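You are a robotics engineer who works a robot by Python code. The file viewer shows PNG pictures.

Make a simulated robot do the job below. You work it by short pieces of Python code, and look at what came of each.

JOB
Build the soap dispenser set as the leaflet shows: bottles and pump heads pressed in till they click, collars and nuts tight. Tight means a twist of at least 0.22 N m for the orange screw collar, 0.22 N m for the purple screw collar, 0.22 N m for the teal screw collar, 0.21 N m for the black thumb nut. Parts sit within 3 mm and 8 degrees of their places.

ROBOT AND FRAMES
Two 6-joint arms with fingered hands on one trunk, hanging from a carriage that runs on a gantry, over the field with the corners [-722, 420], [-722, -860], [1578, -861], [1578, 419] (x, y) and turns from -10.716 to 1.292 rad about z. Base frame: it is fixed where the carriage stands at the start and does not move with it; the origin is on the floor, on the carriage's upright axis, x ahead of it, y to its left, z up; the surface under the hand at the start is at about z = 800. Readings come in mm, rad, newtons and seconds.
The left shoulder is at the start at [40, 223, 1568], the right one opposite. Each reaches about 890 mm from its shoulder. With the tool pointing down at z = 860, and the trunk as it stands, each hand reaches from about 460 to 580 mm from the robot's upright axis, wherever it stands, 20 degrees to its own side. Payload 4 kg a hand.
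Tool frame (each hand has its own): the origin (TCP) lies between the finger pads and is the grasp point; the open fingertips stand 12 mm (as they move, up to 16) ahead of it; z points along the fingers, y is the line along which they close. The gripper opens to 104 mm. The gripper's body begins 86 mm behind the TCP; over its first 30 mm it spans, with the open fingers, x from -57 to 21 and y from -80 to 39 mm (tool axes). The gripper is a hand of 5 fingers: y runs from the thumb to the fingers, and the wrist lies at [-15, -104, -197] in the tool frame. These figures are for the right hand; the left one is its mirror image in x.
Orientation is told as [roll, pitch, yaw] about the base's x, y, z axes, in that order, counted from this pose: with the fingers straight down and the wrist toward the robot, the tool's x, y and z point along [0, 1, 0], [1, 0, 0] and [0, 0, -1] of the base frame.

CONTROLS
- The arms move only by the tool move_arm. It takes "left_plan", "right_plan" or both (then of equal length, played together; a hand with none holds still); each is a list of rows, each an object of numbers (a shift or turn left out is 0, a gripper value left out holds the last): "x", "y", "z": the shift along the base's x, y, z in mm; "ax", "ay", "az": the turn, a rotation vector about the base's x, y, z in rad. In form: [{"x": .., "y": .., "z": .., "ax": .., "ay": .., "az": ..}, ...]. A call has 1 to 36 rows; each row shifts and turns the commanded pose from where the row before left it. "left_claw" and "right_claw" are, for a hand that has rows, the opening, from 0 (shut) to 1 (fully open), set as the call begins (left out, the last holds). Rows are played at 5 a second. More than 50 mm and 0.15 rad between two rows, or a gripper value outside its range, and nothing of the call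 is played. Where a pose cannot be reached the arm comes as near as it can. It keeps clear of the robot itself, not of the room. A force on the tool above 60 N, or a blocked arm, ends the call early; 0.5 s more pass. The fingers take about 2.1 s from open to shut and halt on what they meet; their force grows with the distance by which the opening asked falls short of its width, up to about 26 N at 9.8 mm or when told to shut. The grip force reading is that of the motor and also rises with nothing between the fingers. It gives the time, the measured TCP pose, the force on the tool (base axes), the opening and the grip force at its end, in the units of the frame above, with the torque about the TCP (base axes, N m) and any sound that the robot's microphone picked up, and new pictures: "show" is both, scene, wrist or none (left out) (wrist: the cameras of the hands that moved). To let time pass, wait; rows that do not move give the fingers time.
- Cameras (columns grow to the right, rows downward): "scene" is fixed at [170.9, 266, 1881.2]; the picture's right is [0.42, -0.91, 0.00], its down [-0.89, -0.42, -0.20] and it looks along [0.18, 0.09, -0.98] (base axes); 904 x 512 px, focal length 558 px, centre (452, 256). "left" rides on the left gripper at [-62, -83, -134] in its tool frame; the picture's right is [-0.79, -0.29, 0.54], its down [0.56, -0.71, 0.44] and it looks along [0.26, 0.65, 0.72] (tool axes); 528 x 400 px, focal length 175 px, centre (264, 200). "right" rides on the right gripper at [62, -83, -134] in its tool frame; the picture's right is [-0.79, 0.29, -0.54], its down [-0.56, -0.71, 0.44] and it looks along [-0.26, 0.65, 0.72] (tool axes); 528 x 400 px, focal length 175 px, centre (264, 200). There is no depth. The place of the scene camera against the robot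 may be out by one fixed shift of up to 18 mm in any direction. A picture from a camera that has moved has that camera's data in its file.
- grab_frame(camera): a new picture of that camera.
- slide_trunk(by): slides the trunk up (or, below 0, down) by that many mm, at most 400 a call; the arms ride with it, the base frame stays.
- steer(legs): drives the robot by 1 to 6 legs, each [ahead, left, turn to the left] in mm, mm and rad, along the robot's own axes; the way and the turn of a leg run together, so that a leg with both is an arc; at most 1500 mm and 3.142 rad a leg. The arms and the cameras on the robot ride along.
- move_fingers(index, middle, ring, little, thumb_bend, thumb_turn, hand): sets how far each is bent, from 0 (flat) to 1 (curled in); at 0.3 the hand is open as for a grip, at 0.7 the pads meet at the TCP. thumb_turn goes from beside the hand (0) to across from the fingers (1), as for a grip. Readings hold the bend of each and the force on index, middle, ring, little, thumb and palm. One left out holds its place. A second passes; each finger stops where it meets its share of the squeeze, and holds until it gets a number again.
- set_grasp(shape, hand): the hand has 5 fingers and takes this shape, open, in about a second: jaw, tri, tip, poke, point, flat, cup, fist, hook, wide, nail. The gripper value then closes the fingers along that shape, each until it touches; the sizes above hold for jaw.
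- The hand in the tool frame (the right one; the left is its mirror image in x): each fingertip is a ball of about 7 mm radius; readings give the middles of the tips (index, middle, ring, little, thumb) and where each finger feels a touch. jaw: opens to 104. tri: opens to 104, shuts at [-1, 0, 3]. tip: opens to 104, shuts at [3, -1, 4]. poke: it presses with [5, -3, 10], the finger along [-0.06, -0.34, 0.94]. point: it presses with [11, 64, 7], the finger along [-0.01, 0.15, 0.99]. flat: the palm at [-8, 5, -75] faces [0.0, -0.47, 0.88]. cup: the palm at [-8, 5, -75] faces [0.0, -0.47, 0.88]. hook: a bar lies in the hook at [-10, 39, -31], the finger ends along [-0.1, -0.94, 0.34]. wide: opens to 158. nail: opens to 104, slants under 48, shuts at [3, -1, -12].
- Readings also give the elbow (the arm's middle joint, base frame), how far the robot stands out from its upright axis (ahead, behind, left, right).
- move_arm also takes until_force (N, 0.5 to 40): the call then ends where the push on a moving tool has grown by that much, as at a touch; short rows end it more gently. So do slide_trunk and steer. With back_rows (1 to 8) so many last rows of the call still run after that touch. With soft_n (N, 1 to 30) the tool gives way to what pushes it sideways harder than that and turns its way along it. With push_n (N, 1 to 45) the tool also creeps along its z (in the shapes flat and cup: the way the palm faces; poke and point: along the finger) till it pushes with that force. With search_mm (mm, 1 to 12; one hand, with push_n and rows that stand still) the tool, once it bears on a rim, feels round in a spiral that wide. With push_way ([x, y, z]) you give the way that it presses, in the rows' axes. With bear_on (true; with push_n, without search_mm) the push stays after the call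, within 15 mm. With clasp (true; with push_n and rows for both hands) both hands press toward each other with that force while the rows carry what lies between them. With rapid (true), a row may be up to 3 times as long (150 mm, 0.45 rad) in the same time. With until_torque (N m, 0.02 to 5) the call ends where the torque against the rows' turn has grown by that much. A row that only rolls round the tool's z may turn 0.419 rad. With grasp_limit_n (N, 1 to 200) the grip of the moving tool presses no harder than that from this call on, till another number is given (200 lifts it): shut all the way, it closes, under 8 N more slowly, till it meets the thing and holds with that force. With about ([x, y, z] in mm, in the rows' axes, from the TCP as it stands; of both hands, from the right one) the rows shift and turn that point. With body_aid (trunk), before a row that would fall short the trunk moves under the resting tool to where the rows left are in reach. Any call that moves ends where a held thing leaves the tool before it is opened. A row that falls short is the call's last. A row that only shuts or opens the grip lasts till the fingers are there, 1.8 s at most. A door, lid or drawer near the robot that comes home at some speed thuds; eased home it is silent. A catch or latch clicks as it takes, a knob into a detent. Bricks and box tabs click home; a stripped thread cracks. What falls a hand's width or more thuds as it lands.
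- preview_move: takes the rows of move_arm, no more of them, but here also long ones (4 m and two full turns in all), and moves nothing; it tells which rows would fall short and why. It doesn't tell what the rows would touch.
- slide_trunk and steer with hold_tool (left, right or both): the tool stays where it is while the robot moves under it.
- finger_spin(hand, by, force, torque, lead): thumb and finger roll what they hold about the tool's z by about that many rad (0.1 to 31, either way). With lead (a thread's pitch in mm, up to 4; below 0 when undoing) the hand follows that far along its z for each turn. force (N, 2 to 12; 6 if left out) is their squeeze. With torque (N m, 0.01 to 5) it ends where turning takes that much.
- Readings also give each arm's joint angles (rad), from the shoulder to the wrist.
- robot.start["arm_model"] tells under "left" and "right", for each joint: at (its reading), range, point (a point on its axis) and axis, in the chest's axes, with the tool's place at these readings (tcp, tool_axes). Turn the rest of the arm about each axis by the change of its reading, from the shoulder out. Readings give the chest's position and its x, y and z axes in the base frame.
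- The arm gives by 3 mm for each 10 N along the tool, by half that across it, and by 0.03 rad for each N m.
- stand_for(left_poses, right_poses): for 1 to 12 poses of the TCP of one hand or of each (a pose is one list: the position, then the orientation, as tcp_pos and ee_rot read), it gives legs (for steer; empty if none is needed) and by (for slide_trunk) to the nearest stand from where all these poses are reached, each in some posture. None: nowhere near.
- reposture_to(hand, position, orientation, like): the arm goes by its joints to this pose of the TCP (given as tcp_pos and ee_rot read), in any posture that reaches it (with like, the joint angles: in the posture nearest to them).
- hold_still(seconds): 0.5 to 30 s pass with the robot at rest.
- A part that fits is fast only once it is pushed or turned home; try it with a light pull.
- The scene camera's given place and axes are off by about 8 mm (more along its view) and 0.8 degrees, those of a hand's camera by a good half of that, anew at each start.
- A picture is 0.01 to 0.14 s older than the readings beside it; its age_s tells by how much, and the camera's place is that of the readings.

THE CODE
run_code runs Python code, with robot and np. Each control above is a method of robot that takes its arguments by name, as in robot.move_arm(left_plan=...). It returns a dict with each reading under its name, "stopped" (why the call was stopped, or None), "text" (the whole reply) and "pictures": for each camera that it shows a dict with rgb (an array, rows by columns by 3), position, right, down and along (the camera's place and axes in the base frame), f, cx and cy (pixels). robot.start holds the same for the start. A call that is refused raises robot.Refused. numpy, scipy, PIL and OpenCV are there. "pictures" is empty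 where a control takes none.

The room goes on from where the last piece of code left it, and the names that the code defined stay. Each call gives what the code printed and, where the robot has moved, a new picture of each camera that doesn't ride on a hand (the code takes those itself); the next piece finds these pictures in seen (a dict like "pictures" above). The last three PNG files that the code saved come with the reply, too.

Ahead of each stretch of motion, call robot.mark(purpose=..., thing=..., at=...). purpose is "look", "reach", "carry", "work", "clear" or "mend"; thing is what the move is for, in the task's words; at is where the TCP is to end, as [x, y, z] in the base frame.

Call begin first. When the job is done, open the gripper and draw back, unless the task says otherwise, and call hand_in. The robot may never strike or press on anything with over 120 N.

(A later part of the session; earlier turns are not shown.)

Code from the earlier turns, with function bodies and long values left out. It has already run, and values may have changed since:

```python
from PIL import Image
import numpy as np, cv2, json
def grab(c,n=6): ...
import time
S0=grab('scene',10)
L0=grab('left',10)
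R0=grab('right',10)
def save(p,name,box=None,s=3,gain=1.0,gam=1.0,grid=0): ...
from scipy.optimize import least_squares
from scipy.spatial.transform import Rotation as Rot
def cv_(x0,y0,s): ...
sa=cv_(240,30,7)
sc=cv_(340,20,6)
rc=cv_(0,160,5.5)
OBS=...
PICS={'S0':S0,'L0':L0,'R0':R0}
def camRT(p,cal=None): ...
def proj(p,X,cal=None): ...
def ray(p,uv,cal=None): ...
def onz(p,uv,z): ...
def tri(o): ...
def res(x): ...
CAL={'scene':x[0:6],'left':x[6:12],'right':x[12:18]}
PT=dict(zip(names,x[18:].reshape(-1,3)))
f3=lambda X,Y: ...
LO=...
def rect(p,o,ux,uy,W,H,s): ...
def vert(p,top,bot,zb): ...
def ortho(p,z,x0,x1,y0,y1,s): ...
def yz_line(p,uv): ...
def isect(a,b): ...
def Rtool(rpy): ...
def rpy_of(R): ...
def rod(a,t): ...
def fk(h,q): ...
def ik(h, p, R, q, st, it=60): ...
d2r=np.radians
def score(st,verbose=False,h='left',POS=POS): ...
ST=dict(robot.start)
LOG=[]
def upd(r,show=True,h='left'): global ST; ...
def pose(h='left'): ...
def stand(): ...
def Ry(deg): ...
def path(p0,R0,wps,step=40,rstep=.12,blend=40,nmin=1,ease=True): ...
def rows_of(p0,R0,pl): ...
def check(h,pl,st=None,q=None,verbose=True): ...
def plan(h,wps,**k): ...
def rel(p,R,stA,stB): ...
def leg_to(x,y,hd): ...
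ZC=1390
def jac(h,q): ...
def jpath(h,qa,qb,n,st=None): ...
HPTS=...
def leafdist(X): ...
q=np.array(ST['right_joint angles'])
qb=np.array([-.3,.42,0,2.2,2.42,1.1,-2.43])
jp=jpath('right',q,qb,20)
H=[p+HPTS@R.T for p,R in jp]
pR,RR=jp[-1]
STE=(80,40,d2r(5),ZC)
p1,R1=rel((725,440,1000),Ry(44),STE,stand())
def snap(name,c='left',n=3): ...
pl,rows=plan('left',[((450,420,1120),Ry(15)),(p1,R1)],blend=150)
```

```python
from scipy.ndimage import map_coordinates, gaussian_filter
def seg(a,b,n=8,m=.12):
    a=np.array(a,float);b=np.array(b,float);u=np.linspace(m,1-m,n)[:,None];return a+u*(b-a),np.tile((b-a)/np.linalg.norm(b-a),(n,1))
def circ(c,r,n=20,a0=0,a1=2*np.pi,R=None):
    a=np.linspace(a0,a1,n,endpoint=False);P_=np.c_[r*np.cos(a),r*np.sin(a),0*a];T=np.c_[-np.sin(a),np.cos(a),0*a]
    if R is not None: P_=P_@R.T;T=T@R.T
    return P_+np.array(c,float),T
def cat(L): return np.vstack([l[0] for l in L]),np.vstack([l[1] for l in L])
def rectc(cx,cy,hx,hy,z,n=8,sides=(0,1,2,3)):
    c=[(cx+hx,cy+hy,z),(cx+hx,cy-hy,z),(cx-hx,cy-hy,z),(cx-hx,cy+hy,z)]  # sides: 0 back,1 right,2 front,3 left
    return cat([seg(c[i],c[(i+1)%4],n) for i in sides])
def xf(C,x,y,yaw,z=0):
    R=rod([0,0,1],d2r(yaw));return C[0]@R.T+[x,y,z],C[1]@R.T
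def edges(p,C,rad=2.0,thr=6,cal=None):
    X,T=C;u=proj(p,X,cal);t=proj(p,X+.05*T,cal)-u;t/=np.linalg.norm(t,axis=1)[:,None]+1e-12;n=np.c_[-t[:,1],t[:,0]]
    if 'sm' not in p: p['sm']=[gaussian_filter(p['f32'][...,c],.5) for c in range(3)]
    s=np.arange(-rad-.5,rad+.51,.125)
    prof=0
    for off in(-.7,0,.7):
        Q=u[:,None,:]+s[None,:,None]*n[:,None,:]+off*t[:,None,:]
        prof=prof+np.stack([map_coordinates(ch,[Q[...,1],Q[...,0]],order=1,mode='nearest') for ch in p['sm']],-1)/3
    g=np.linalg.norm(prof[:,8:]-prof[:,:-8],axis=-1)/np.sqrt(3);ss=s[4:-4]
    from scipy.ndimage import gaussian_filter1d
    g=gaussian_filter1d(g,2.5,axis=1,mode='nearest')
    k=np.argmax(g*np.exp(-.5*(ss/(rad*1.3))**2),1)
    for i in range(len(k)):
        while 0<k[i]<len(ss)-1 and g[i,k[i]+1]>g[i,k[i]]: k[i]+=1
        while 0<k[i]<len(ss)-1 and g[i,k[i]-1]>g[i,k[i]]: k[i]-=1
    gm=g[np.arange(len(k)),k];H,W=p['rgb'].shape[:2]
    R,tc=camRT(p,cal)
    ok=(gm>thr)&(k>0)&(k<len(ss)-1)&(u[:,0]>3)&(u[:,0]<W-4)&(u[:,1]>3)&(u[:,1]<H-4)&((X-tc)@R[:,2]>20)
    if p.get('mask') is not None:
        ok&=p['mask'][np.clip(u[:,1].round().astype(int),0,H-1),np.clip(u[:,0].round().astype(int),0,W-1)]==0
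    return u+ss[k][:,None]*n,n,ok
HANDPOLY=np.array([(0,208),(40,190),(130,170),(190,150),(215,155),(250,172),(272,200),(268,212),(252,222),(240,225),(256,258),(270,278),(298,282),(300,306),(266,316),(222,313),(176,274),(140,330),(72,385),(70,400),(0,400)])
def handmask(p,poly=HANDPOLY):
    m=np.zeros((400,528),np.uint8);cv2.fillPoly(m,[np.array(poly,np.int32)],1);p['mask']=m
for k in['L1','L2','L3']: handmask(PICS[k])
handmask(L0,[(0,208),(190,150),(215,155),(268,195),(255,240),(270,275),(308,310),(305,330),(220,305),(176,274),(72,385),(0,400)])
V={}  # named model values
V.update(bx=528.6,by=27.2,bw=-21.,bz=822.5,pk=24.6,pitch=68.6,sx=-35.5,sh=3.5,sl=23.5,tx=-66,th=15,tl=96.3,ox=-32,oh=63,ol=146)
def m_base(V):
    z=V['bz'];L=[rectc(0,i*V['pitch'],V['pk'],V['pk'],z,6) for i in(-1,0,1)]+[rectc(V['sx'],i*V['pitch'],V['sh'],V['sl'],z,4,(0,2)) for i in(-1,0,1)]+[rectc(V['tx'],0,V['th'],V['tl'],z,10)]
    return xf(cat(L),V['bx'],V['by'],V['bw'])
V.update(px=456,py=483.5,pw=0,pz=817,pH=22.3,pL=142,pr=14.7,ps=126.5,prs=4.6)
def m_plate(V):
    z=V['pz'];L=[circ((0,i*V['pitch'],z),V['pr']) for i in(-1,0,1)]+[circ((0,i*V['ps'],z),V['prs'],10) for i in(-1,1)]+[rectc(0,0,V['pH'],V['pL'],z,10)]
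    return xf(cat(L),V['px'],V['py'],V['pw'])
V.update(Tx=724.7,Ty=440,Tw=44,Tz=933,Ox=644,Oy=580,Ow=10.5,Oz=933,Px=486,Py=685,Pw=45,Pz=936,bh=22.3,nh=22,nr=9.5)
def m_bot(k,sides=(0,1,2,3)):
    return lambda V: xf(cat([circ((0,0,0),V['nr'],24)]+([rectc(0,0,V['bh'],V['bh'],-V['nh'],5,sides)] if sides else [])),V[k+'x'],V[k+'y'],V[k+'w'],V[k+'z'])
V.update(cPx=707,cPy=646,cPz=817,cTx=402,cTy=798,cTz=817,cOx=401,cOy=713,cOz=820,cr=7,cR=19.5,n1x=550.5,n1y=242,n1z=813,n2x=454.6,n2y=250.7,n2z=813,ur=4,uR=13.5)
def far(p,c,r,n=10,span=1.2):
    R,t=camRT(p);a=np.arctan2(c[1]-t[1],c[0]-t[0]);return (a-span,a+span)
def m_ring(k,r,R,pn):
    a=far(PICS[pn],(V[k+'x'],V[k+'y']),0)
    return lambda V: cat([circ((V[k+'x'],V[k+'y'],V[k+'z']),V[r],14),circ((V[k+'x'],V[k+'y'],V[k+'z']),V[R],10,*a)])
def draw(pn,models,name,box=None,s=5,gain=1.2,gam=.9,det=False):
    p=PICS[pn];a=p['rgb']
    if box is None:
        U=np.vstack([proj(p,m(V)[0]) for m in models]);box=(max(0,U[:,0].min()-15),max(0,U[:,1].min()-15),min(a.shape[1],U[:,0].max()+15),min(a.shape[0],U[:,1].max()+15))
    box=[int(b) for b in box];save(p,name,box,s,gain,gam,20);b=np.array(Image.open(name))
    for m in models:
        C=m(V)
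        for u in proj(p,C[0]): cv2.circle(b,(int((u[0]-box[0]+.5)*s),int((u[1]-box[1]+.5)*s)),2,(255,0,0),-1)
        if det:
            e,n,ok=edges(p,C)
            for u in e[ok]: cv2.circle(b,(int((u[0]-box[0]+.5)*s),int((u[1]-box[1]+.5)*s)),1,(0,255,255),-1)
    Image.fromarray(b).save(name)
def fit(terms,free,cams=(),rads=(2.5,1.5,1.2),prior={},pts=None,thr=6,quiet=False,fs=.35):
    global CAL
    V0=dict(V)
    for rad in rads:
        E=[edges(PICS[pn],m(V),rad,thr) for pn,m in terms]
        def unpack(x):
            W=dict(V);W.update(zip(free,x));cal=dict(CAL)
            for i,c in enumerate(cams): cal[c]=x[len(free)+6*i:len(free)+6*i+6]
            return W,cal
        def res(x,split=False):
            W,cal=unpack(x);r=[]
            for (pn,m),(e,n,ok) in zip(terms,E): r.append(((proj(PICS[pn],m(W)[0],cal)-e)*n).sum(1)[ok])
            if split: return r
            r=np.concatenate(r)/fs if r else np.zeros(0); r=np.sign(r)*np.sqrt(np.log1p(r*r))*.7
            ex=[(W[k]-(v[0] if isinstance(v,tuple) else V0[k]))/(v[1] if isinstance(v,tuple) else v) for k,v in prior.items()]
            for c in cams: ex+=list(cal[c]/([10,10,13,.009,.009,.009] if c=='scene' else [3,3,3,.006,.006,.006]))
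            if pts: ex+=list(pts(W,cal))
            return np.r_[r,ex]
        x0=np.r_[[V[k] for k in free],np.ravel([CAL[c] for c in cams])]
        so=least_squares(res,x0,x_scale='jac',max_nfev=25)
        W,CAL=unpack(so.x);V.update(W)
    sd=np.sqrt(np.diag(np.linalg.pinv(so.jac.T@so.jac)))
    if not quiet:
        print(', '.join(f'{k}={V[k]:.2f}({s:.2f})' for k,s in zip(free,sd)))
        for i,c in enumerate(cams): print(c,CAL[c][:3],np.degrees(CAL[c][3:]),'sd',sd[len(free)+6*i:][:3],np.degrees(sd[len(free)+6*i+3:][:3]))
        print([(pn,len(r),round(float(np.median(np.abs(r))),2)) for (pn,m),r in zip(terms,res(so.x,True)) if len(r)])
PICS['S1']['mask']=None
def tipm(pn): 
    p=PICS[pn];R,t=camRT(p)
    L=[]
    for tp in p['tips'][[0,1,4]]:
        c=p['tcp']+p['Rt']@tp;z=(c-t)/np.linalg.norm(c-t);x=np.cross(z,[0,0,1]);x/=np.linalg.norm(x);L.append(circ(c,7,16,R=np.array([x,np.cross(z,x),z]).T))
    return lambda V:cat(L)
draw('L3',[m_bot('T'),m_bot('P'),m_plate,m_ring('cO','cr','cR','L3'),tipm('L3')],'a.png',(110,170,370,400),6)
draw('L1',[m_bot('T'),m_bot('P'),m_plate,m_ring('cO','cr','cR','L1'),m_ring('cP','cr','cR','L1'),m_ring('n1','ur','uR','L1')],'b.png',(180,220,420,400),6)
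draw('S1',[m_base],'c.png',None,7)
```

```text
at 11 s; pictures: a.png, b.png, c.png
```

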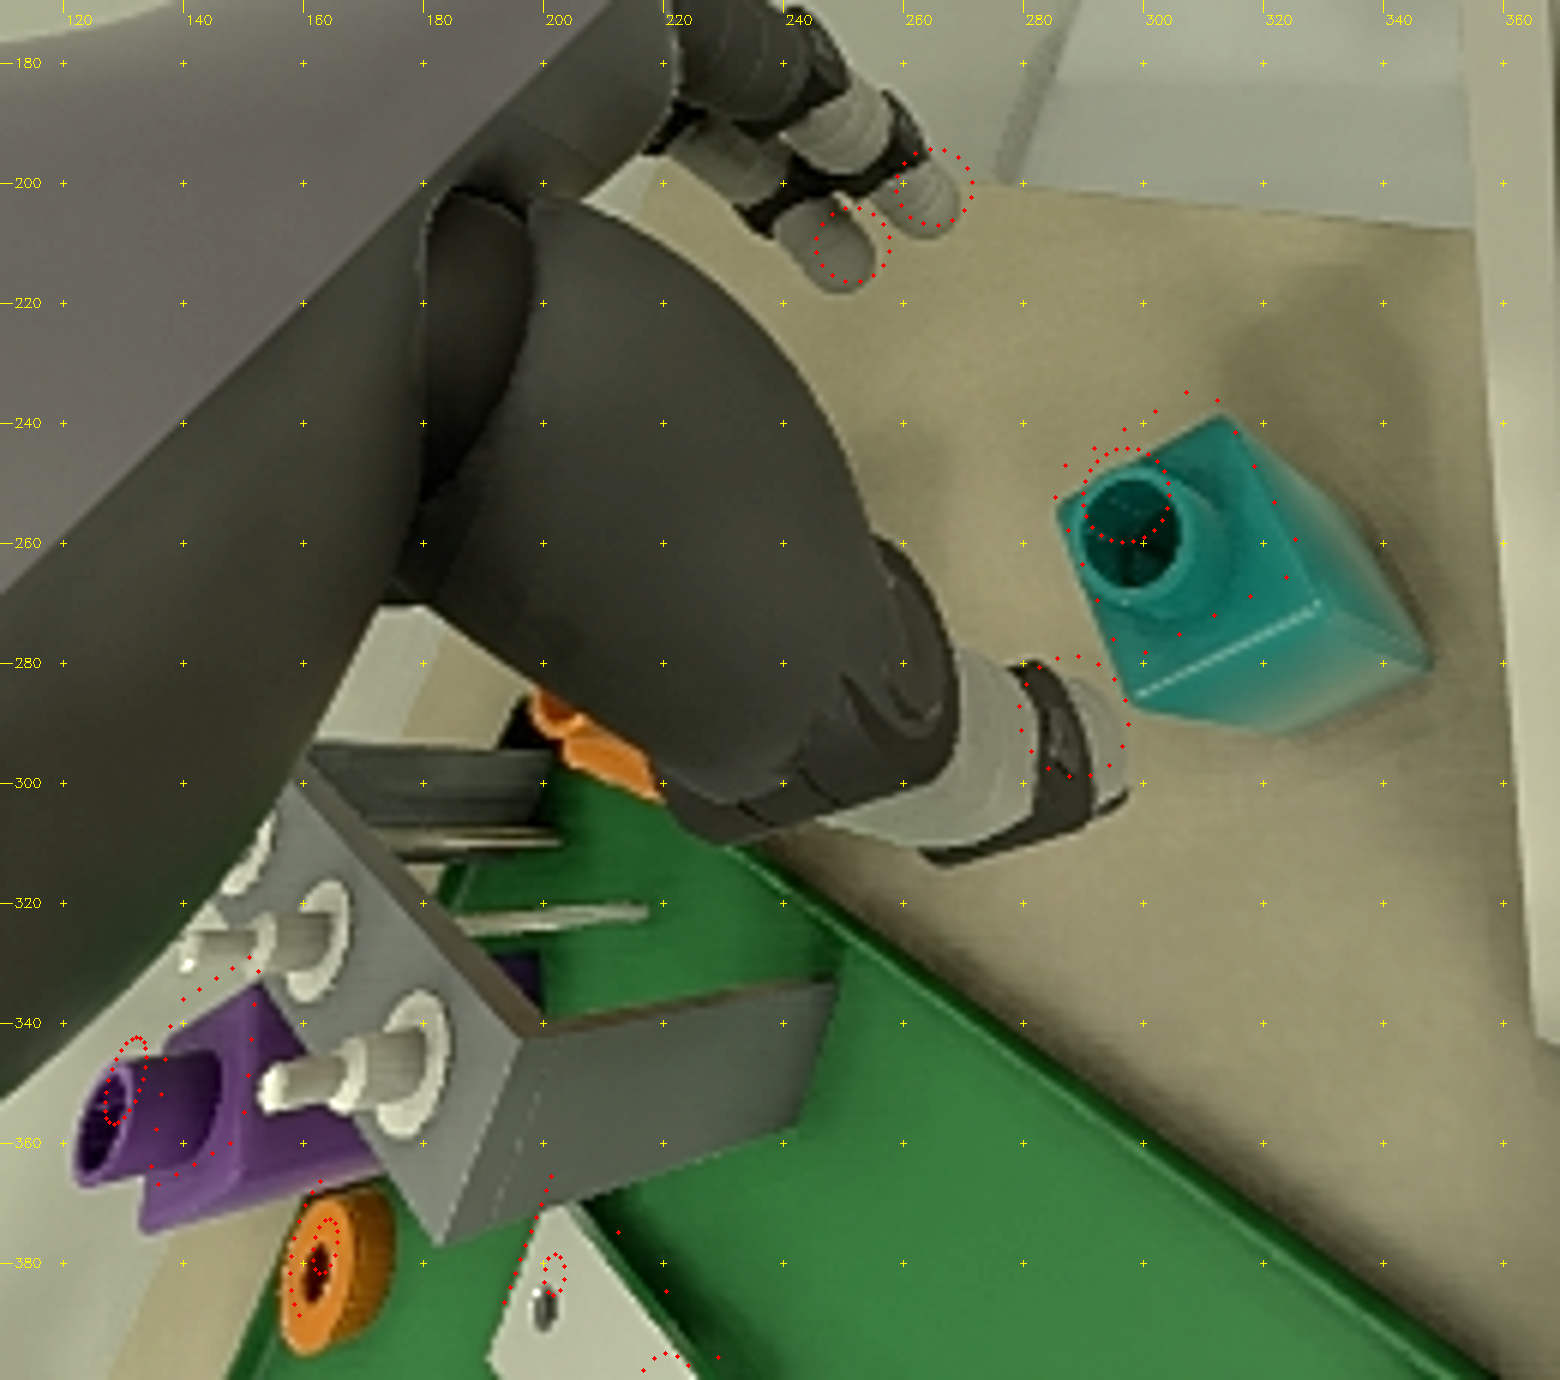

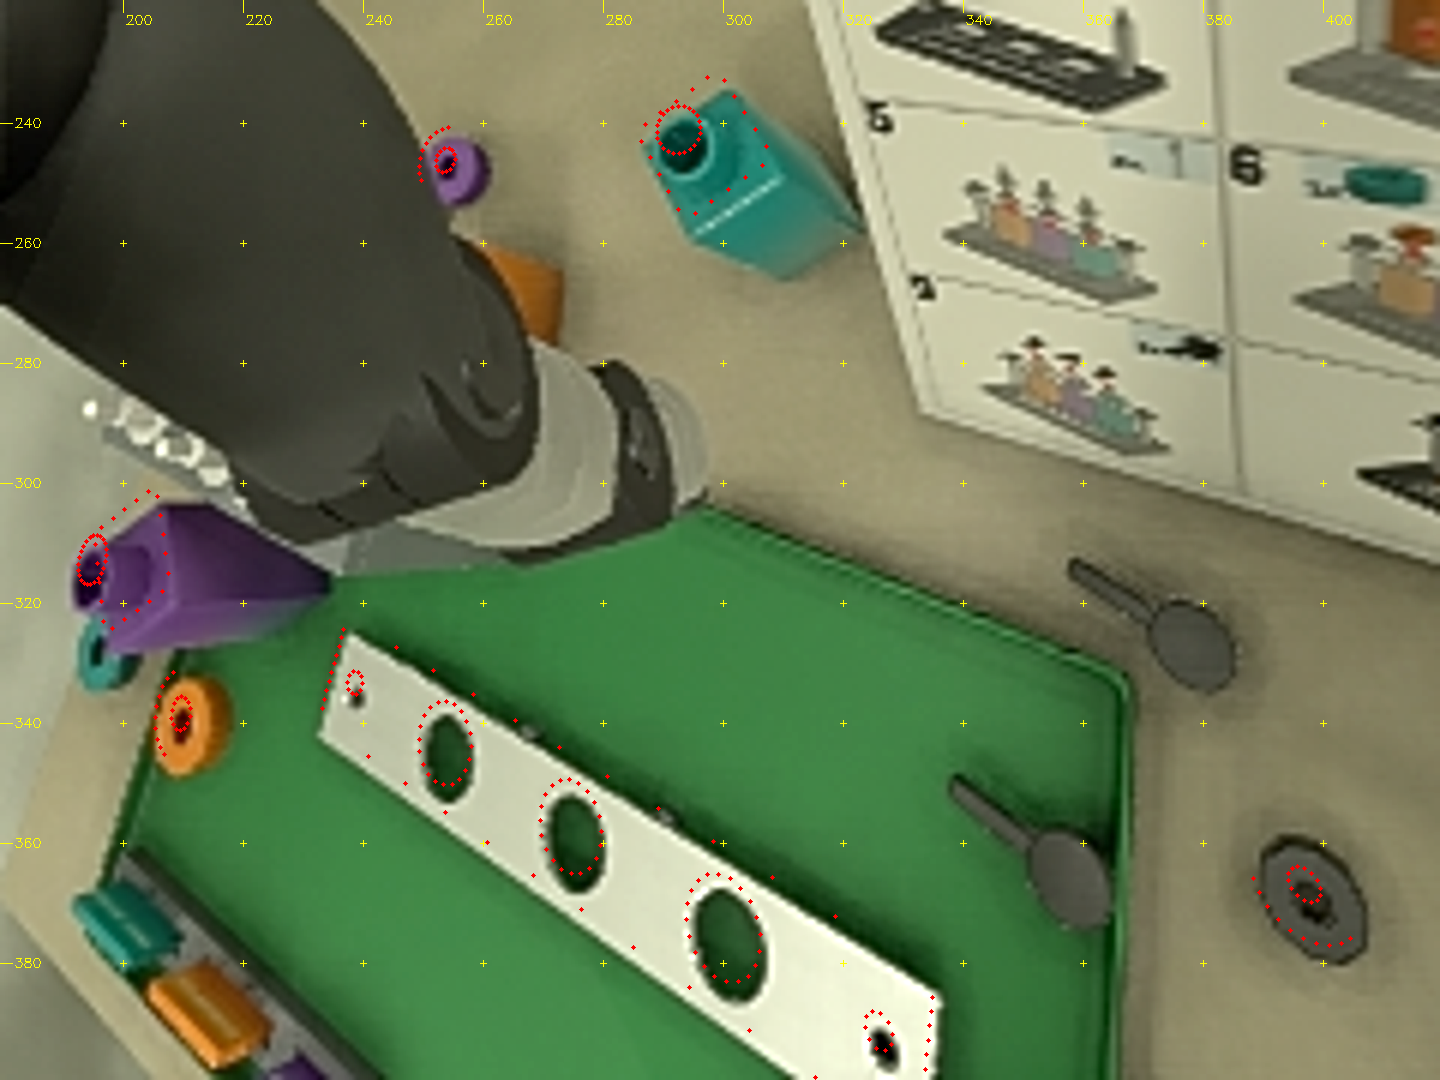

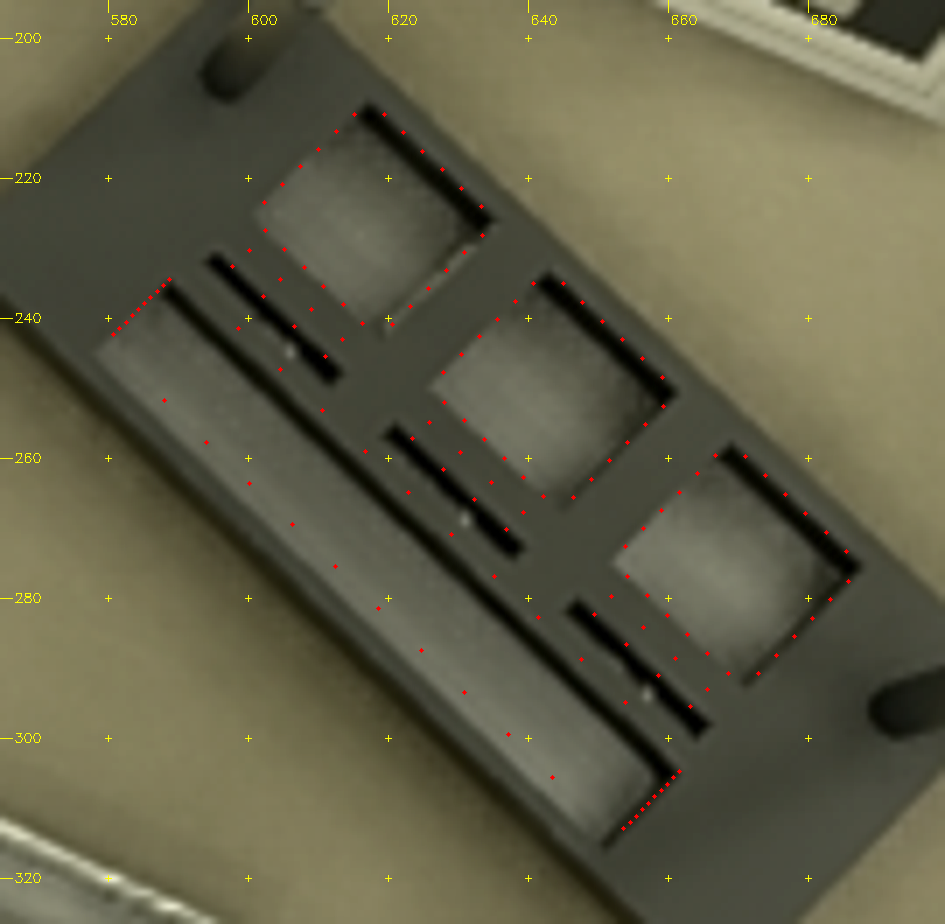

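```python
g25=lambda X,Y:(X/2.5-.5,Y/2.5-.5)
a3=cv_(110,170,6);b1=cv_(180,220,6)
def add(n,**k): OBS.setdefault(n,{}).update(k)
add('botT',L3=a3(1132,533),L1=b1(684,145),L2=g25(841,688))
add('botP',S0=sa(590,560),L3=a3(102,1124),L1=b1(88,581),L2=g25(522,853))
add('colO',S0=sa(457,952),L3=a3(315,1272),L1=b1(180,724),L2=g25(558,906))
add('colP',S0=sa(1132,180),L1=b1(447,168),L2=g25(691,656))
add('colT',L1=b1(96,652))
add('plL',S0=sc(138,863),L3=a3(546,1305),L1=b1(357,696),L2=g25(642,911))
add('pl1',L1=b1(447,759),L2=g25(685,952));add('pl2',L1=b1(574,843));add('pl3',L1=b1(729,945));add('plR',L1=b1(883,1047))
add('nut1',L1=b1(1313,902));add('head1',L1=b1(1193,646));add('head2',L1=b1(1068,878))
add('lfBL',L1=b1(921,413),L2=g25(941,826),L3=f3(1098,1028))
add('lfTL',L0=f3(688,236),L1=g25(764,463),L2=g25(939,542),L3=f3(1044,304))
add('pump3',S0=sa(1036,452),L3=a3(270,1090),L2=g25(605,837))
add('rackFR',S0=sa(1117,622),L3=a3(440,1245));add('rackBR',S0=sa(1186,497),L3=a3(522,1035))
add('n5',L1=b1(881,118),L3=f3(1135,784),**LO['n5']);add('n9',L1=b1(923,288),L3=f3(1133,946),**LO['n9']);add('n6',L1=b1(1247,165),**LO['n6'])
TIPOBS=[('L3',0,a3(926,205)),('L3',1,a3(843,260))]
def tipres(W,cal,s=.5):
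    r=[]
    for pn,i,uv in TIPOBS:
        p=PICS[pn];r+=list((proj(p,p['tcp']+p['Rt']@p['tips'][i],cal)-uv)/s)
    return r
def BA(usetips=True,show=True):
    global CAL,PT
    names=list(OBS);X0=np.array([tri(OBS[n]) for n in names])
    flat=[i for i,n in enumerate(names) if n in('bFL','bBL') or n[:2] in('p1','p2','p3','tB','tF')]
    by={k:([i for i,n in enumerate(names) if k in OBS[n]],np.array([OBS[n][k] for n in names if k in OBS[n]])) for k in PICS}
    def res(x):
        cal={'scene':x[0:6],'left':x[6:12],'right':x[12:18]}; X=x[18:].reshape(-1,3); r=[]
        for k,(ii,uv) in by.items():
            if ii: r+=list(((proj(PICS[k],X[ii],cal)-uv)/.4).ravel())
        r+=list(cal['scene']/[10,10,13,.009,.009,.009])
        for c in['left','right']: r+=list(cal[c]/[3,3,3,.006,.006,.006])
        r+=list((X[flat,2]-X[flat,2].mean())/0.3)
        if usetips: r+=tipres(None,cal)
        return np.array(r)
    so=least_squares(res,np.r_[CAL['scene'],CAL['left'],CAL['right'],X0.ravel()],loss='soft_l1',x_scale='jac')
    x=so.x;CAL={'scene':x[0:6],'left':x[6:12],'right':x[12:18]};PT=dict(zip(names,x[18:].reshape(-1,3)))
    sd=np.sqrt(np.diag(np.linalg.inv(so.jac.T@so.jac)))
    for i,c in enumerate(CAL): print(c,CAL[c][:3],np.degrees(CAL[c][3:]),'sd',sd[6*i:6*i+3],np.degrees(sd[6*i+3:6*i+6]))
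    print('cost',so.cost,'tips',np.array(tipres(None,CAL,1)))
    if show:
        for n in names:
            if len(OBS[n])>3 or n in('p2BL','p2FR','botP','nut2','pump3','rackFR','rackBR','post1sh','rackfoot','colT'): print(n,PT[n],{k:np.round(proj(PICS[k],PT[n])-uv,1).tolist() for k,uv in OBS[n].items()})
BA(False,False);BA(True)
```

```text
scene [ 2.07  7.75 -8.27] [ 0.15 -0.55  0.23] sd [4.64 4.91 3.17] [0.25 0.23 0.18]
left [-0.29 -5.14  1.14] [ 0.18 -0.53  0.66] sd [1.96 2.29 2.02] [0.09 0.1  0.16]
right [-0.66  4.42 -1.12] [-0.32 -0.84  0.07] sd [2.14 2.83 2.16] [0.21 0.25 0.17]
cost 46.9562597982706 tips [ 0.8  -0.21  1.19  0.24]
scene [ 2.44  8.2  -8.19] [ 0.15 -0.53  0.21] sd [4.45 4.76 2.84] [0.25 0.23 0.12]
left [ 0.76 -5.09  1.45] [ 0.17 -0.53  0.64] sd [0.51 0.53 1.89] [0.06 0.08 0.11]
right [-0.48  5.08 -0.23] [-0.31 -0.81  0.06] sd [1.61 1.52 1.58] [0.19 0.24 0.15]
cost 47.497131853724596 tips [-0.14 -0.25  0.26  0.21]
p2BL [556.53  42.46 823.65] {'S0': [0.2, -0.1], 'L0': [-0.0, 0.1], 'R0': [-0.1, 0.0]}
p2FR [494.27  13.84 823.65] {'S0': [0.0, 0.2], 'L0': [-0.1, -0.1], 'R0': [-0.0, -0.1]}
nut1 [547.67 241.04 815.49] {'S0': [0.1, -0.1], 'L0': [0.5, 0.1], 'R0': [0.0, -0.2], 'L1': [-0.2, 0.1]}
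nut2 [452.87 249.91 814.93] {'S0': [-0.1, -0.1], 'L0': [0.2, 0.0]}
head1 [603.2  273.16 817.85] {'S0': [0.1, 0.3], 'L0': [-0.0, -0.0], 'R0': [0.1, -0.1], 'L1': [-0.2, 0.0]}
pl1 [454.81 548.63 823.29] {'S0': [-0.1, 0.0], 'L0': [-0.2, 0.0], 'L1': [-0.2, -0.3], 'L2': [0.6, 0.2]}
colT [402.1  791.8  824.88] {'S0': [-0.1, 0.3], 'L0': [-0.3, -0.2], 'L1': [0.1, -0.1]}
botT [720.69 434.91 935.79] {'S0': [0.1, 0.6], 'L0': [-0.2, -0.2], 'R0': [0.3, 0.0], 'L3': [-0.2, -0.2], 'L1': [-0.0, 0.1], 'L2': [-0.9, 1.1]}
lfBL [649.97 369.85 807.5 ] {'S0': [0.3, 0.1], 'L0': [-0.1, 0.2], 'R0': [-0.5, 0.0], 'L1': [0.2, -0.1], 'L2': [0.3, -0.8], 'L3': [0.1, 0.0]}
post1sh [570.45 143.52 917.74] {'S0': [-0.1, 0.1], 'L0': [-0.4, -0.1], 'R0': [0.1, 0.1]}
rackfoot [534.23 553.9  804.66] {'S0': [-0.1, -0.0], 'L0': [0.1, -0.1]}
botP [484.63 677.47 944.41] {'S0': [-0.0, 0.2], 'L3': [-0.2, -0.2], 'L1': [0.0, -0.4], 'L2': [0.2, 0.4]}
colO [401.48 707.89 827.72] {'S0': [-0.0, -0.3], 'L3': [0.3, -0.1], 'L1': [0.1, 0.2], 'L2': [-0.5, 0.2]}
plL [455.2  605.64 823.77] {'S0': [-0.0, -0.1], 'L3': [0.3, 0.0], 'L1': [-0.2, 0.0], 'L2': [-0.1, 0.1]}
lfTL [ 802.49  368.75 1065.34] {'L0': [0.3, 0.0], 'L1': [-0.4, 0.1], 'L2': [-0.3, 0.0], 'L3': [0.2, -0.0]}
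pump3 [551.52 577.13 968.19] {'S0': [0.1, -0.2], 'L3': [0.2, -0.1], 'L2': [-0.4, 0.4]}
rackFR [531.82 548.53 931.65] {'S0': [0.1, 0.1], 'L3': [-0.1, -0.0]}
rackBR [572.15 548.32 931.29] {'S0': [-0.1, -0.3], 'L3': [0.1, 0.1]}
n5 [737.68 355.12 955.47] {'L1': [-0.1, -0.3], 'L3': [0.0, 0.2], 'S0': [0.2, -0.1], 'L0': [-0.0, 1.0], 'R0': [0.0, -0.1]}
n9 [693.1  355.58 880.72] {'L1': [-0.1, -0.2], 'L3': [0.5, 0.0], 'S0': [-0.1, -0.4], 'L0': [-0.1, 0.3], 'R0': [-0.3, 0.1]}
n6 [737.53 253.87 955.75] {'L1': [0.2, 0.0], 'S0': [0.9, -0.0], 'L0': [-0.3, 0.6], 'R0': [-0.2, -0.1]}
at 11 s; pictures: none, as the robot has not moved
```

```python
pc=np.mean([PT['p%d%s'%(i,c)] for i in(1,2,3) for c in('BL','BR','FR','FL')],0)
d=np.mean([PT['p1'+c]-PT['p3'+c] for c in('BL','BR','FR','FL')],0)
V.update(bx=pc[0],by=pc[1],bz=pc[2],bw=np.degrees(np.arctan2(-d[0],d[1])),pitch=np.linalg.norm(d)/2)
def tob(p): return (np.array(p)-[V['bx'],V['by'],0])@rod([0,0,1],d2r(V['bw']))
def fromb(p): return rod([0,0,1],d2r(V['bw']))@np.array(p,float)+[V['bx'],V['by'],0]
print([tob(PT[k]) for k in('tBL','tBR','tFR','tFL','bFL','bBL','post1sh')])
print([tob(onz(R0,rc(*u),V['bz'])) for u in[(787,853),(918,1016),(892,1048),(757,882),(968,1080),(1098,1240),(1077,1272),(940,1108)]])
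for k,n in [('T','botT'),('P','botP'),('cP','colP'),('cT','colT'),('cO','colO'),('n1','nut1'),('n2','nut2')]:
    V[k+'x'],V[k+'y'],V[k+'z']=PT[n]
V['Ox'],V['Oy'],V['Oz']=onz(S0,sc(437,257),938)
V['px'],V['py'],V['pz']=PT['pl2']
V.update(sx=-39,sh=4,tx=-69.5,th=15.2,tl=96)
terms=[('S1',m_base),('L0',m_base),('R0',m_base)]+[(k,m_plate) for k in('S2','S1','L0','L1','L2','L3')]+[(k,m_bot('T')) for k in('S1','L0','L1','L2','L3')]+[(k,m_bot('P',())) for k in('S1','L1','L2','L3')]+[('S1',m_bot('P')),('S1',m_bot('O'))]
for k,pns,r_,R_ in [('cO',['S1','L1','L2','L3'],'cr','cR'),('cP',['S1','L1','L2'],'cr','cR'),('cT',['S1','L0'],'cr','cR'),('n1',['S1','L0','L1','R0'],'ur','uR'),('n2',['S1','L0'],'ur','uR')]:
    terms+=[(pn,m_ring(k,r_,R_,pn)) for pn in pns]
FREE=list(V)
for k in('ox','oh','ol'): FREE.remove(k)
def ptres(W,cal):
    r=tipres(W,cal)
    for n in('lfBL','lfTL','n5','n9','n6','pump3','rackFR','rackBR','head1','head2'):
        o=OBS[n];A=np.zeros((3,3));b=np.zeros(3)
        for k,uv in o.items():
            t,d=ray(PICS[k],uv,cal);M=(np.eye(3)-np.outer(d,d))*(PICS[k]['f']/np.linalg.norm(PT[n]-t))**2;A+=M;b+=M@t
        X=np.linalg.solve(A,b)
        for k,uv in o.items(): r+=list((proj(PICS[k],X,cal)-uv)/.5)
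    return r
t=time.time()
fit(terms,FREE,('scene','left','right'),rads=(2,1.2),prior={'Oz':3.},pts=ptres);print(time.time()-t)
draw('L3',[m_bot('T'),m_bot('P'),m_plate,m_ring('cO','cr','cR','L3'),tipm('L3')],'a.png',(110,170,370,400),5)
draw('S1',[m_base],'c.png',None,7)
```

```text
[array([-54.33,  95.26, 823.59]), array([-55.1 , -95.21, 823.64]), array([-83.99, -95.41, 823.6 ]), array([-85.62,  94.97, 823.76]), array([-92.27, 143.44, 823.64]), array([ 32.55, 143.75, 823.63]), array([  0.11, 123.78, 917.74])]
[array([-38.2 ,  92.77, 823.64]), array([-38.37,  43.13, 823.64]), array([-45.17,  42.53, 823.64]), array([-45.2 ,  92.3 , 823.64]), array([-38.63,  23.92, 823.64]), array([-38.61, -24.95, 823.64]), array([-44.76, -25.16, 823.64]), array([-45.26,  24.69, 823.64])]
code17:92: RuntimeWarning: invalid value encountered in sqrt
  sd=np.sqrt(np.diag(np.linalg.pinv(so.jac.T@so.jac)))
bx=526.35(1.10), by=27.27(1.01), bw=-21.33(0.11), bz=823.09(0.89), pk=24.66(0.09), pitch=68.06(0.13), sx=907031960687.39(nan), sh=-161177501685.69(nan), sl=-258768627683.71(0.00), tx=-69.81(0.22), th=15.47(0.17), tl=95.50(0.21), px=455.21(0.65), py=480.36(0.50), pw=-0.15(0.09), pz=821.54(0.88), pH=22.39(0.14), pL=140.92(0.22), pr=14.69(0.08), ps=125.31(0.25), prs=3.96(0.15), Tx=720.71(0.53), Ty=434.95(0.76), Tw=42.36(0.65), Tz=936.58(0.94), Ox=641.43(1.58), Oy=574.03(1.11), Ow=4.82(1.83), Oz=937.90(2.95), Px=484.84(0.45), Py=678.27(0.51), Pw=50.48(1.85), Pz=942.83(1.05), bh=22.43(0.15), nh=24.16(0.44), nr=9.98(0.07), cPx=706.06(0.60), cPy=641.80(0.86), cPz=818.28(1.45), cTx=403.09(0.68), cTy=794.06(1.14), cTz=819.76(1.74), cOx=401.36(0.55), cOy=708.42(0.58), cOz=825.79(1.08), cr=6.94(0.14), cR=19.41(0.24), n1x=548.12(0.84), n1y=241.11(0.76), n1z=814.19(0.88), n2x=454.29(1.05), n2y=249.43(0.77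), n2z=812.53(1.43), ur=4.44(0.12), uR=13.57(0.18)
scene [ 1.65  9.33 -8.99] [ 0.21 -0.46  0.12] sd [2.61 2.59 1.88] [0.13 0.13 0.08]
left [ 0.28 -4.74  2.18] [ 0.23 -0.43  0.58] sd [0.42 0.43 1.36] [0.04 0.04 0.07]
right [-0.4   4.66 -0.91] [-0.11 -0.71 -0.12] sd [1.24 1.12 1.17] [0.16 0.18 0.11]
[('S1', 90, 0.14), ('L0', 111, 0.12), ('R0', 71, 0.1), ('S2', 120, 0.07), ('S1', 119, 0.07), ('L0', 96, 0.15), ('L1', 108, 0.19), ('L2', 51, 0.19), ('L3', 18, 0.51), ('S1', 40, 0.22), ('L0', 36, 0.2), ('L1', 40, 0.21), ('L2', 43, 0.12), ('L3', 39, 0.17), ('S1', 24, 0.13), ('L1', 24, 0.12), ('L2', 24, 0.21), ('L3', 24, 0.18), ('S1', 36, 0.17), ('S1', 38, 0.1), ('S1', 24, 0.15), ('L1', 24, 0.25), ('L2', 24, 0.2), ('L3', 24, 0.13), ('S1', 24, 0.07), ('L1', 18, 0.22), ('L2', 24, 0.14), ('S1', 24, 0.13), ('L0', 14, 0.13), ('S1', 21, 0.08), ('L0', 24, 0.13), ('L1', 24, 0.17), ('R0', 24, 0.13), ('S1', 19, 0.07), ('L0', 24, 0.09)]
40.95072817802429
at 11 s; pictures: a.png
```

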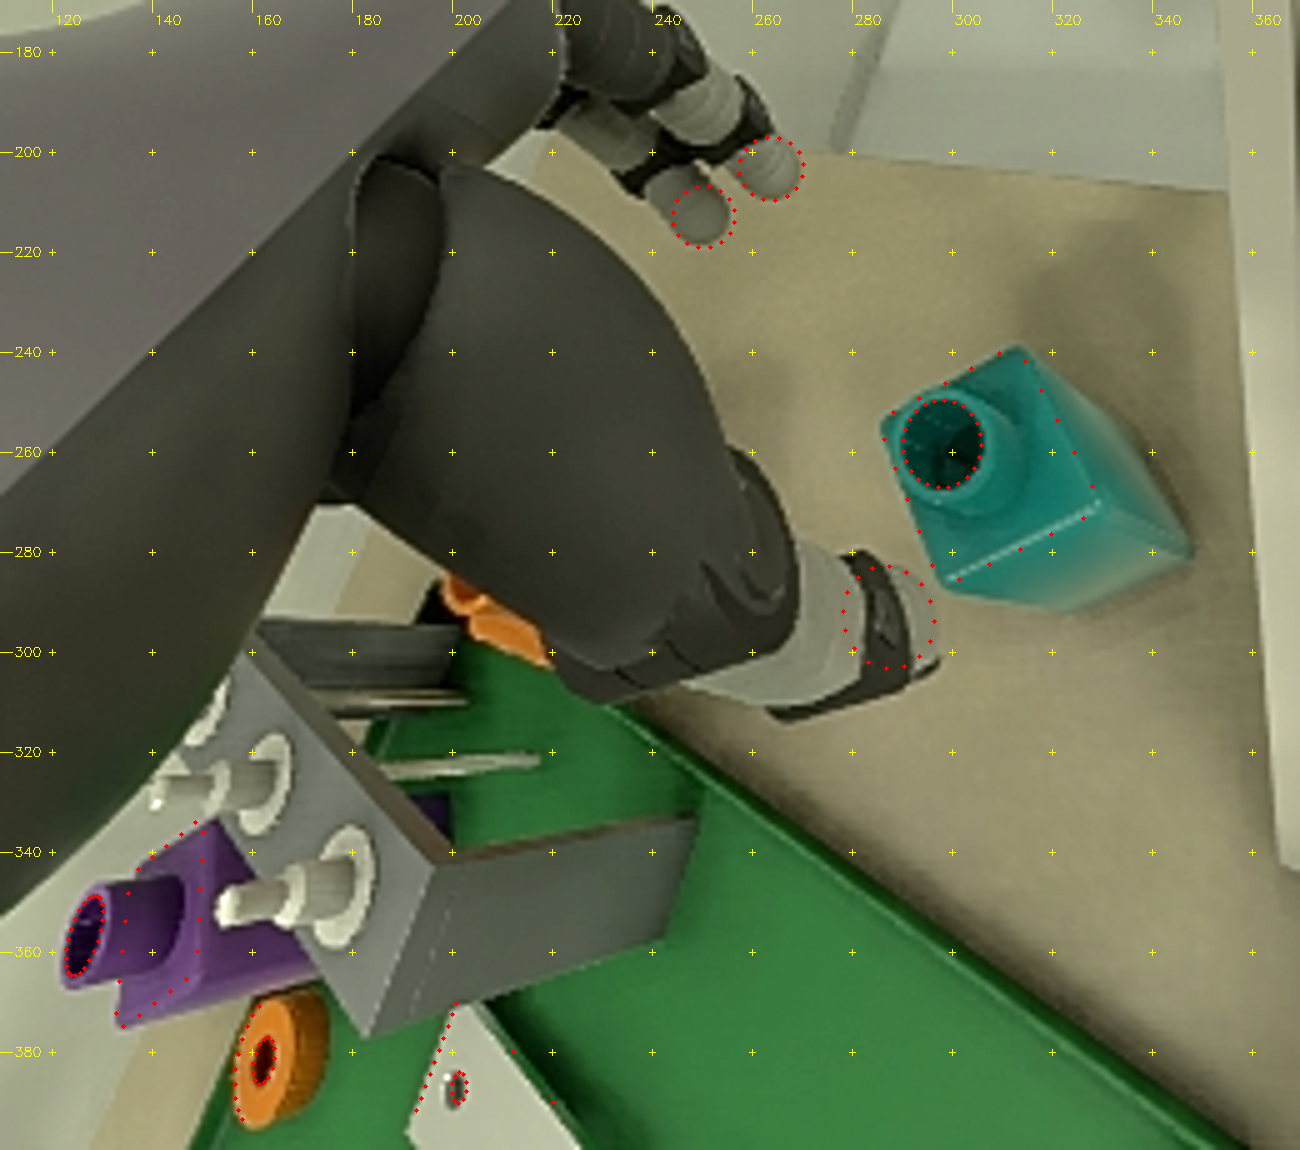

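```python
V.update(sx=-41.8,sh=3.3,sl=24.7)
def go(wps,h='left',claw=None,step=40,rstep=.12,blend=40,nmin=1,ease=True,tail=0,dry=False,**kw):
    pl,rows=plan(h,wps,step=step,rstep=rstep,blend=blend,nmin=nmin,ease=ease)
    q,em,worst=check(h,pl,verbose=dry)
    if dry: return pl
    if em>3: print('IK WARN',em,worst); 
    rows+= [dict(x=0.)]*tail
    assert len(rows)<=36,len(rows)
    a={h+'_plan':rows}
    if em>3 or worst<.03:
        tx=robot.preview_move(**a)['text']
        assert 'every row is in reach' in tx,tx
    if claw is not None: a[h+'_claw']=claw
    return upd(robot.move_arm(**a,**kw),h=h)
def grip(c,h='left',n=1,**kw):
    r=upd(robot.move_arm(**{h+'_plan':[dict(x=0.)]*n,h+'_claw':c},**kw),h=h);print('   tips',ST[h+'_fingertips']);return r
go([((720.7,435,965),Ry(42.4)),((720.7,435,900),None)],step=20,blend=15,until_force=4)
snap('L4')
draw('L4',[m_bot('T'),tipm('L4')],'a.png',(180,150,380,340),6)
```

```text
t15.8 stop=None p=[720.4 436.4 898.8] rpy=[ 0.1  0.2 42.3] F=[1.2, 0.4, 0.3] M=[-0.03, -0.02, -0.03] w=75.5 gf=0.0 ff=[0.0, 0.1, 0.1, 0.0, 0.0, 0.0]
   left joints allow a turn about the tool's z of: [1.222, -0.524]
at 16 s; pictures: scene, a.png
```

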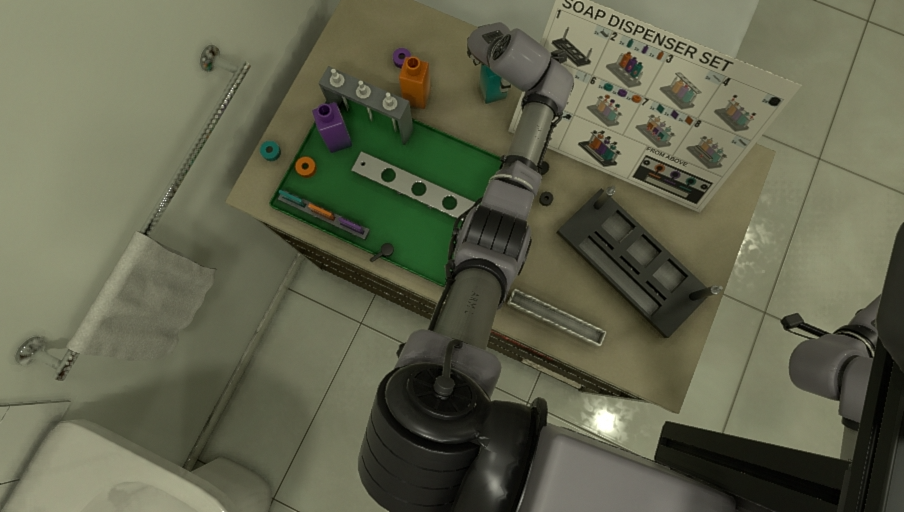

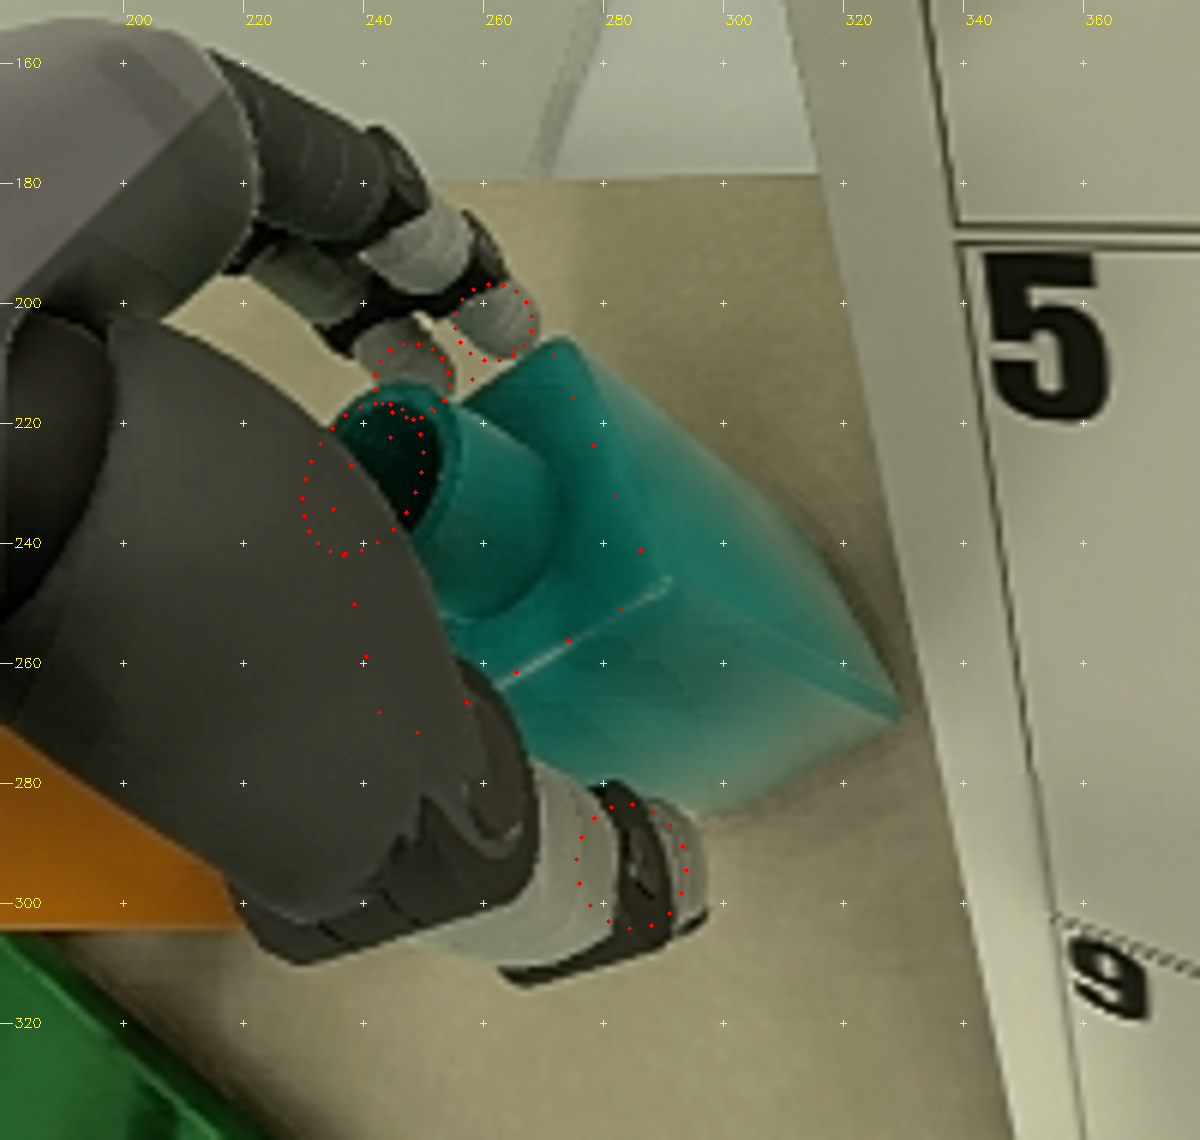

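```python
for k in['L1','L2','L3','L4']:
    p=PICS[k];R=np.array([p['right'],p['down'],p['along']]).T
    print(k,p['Rt'].T@(p['position']-p['tcp']),np.degrees(Rot.from_matrix(p['Rt'].T@R).as_rotvec()),p['tips'][[0,1,4]].tolist(),p['position'])
for i in range(3):
    r=robot.grab_frame(camera='left');print(r['pictures']['left']['position'],r['pictures']['left']['along'].round(4).tolist(),r['text'][:300])
for l in LOG[-3:]: print(l['left_tcp_pos'],l['left_ee_rot'],l['left_joint angles'],l['chest position'],l['chest axes'],l['robot x, y, heading'])
```

```text
L1 [ -61.08  -83.2  -133.11] [ -35.06  -47.63 -140.75] [[-9.9, 43.8, 3.3], [10.0, 44.6, 4.1], [0.1, -45.9, 3.0]] [ 650.5  238.2 1311.7]
L2 [ -62.86  -83.5  -133.09] [ -35.16  -47.66 -140.6 ] [[-9.9, 43.8, 3.3], [10.0, 44.6, 4.1], [0.1, -45.9, 3.0]] [ 705.   335.1 1312.2]
L3 [ -59.89  -83.42 -134.59] [ -35.2   -47.64 -140.69] [[-9.9, 43.8, 3.3], [10.0, 44.6, 4.1], [0.1, -45.9, 3.0]] [ 704.7  337.4 1135.8]
L4 [ -61.19  -82.64 -132.98] [ -35.07  -47.37 -140.82] [[-9.9, 43.8, 3.3], [10.0, 44.6, 4.1], [0.1, -45.9, 3.0]] [ 700.9  335.6 1031.9]
[ 700.9  335.6 1031.9] [0.302, 0.6249, -0.72] taken
[ 700.9  335.6 1031.9] [0.302, 0.6249, -0.72] taken
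[ 700.9  335.6 1031.9] [0.302, 0.6249, -0.72] taken
[721.5, 437.9, 1178.8] [-0.001, 0.003, 0.765] [0.688, 0.009, 0.0, 1.079, -0.398, -1.26, 0.696] [78.5, 40.3, 1568.3] [[0.9961, 0.0884, -0.0001], [-0.0884, 0.9961, -0.0001], [0.0001, 0.0001, 1.0]] [75.5, 44.2, 0.089]
[723.2, 438.0, 1000.9] [-0.001, 0.003, 0.765] [0.688, 0.009, 0.0, 1.08, -0.396, -1.262, 0.695] [79.6, 41.8, 1390.3] [[0.9961, 0.0886, 0.0001], [-0.0886, 0.9961, 0.0], [-0.0001, 0.0, 1.0]] [75.9, 44.4, 0.089]
[720.4, 436.4, 898.8] [0.002, 0.003, 0.738] [0.668, 0.01, 0.0, 0.77, -0.45, -0.951, 0.817] [79.5, 41.8, 1390.3] [[0.9961, 0.0886, 0.0], [-0.0886, 0.9961, 0.0], [0.0, 0.0, 1.0]] [75.9, 44.4, 0.089]
at 16 s; pictures: none, as the robot has not moved
```

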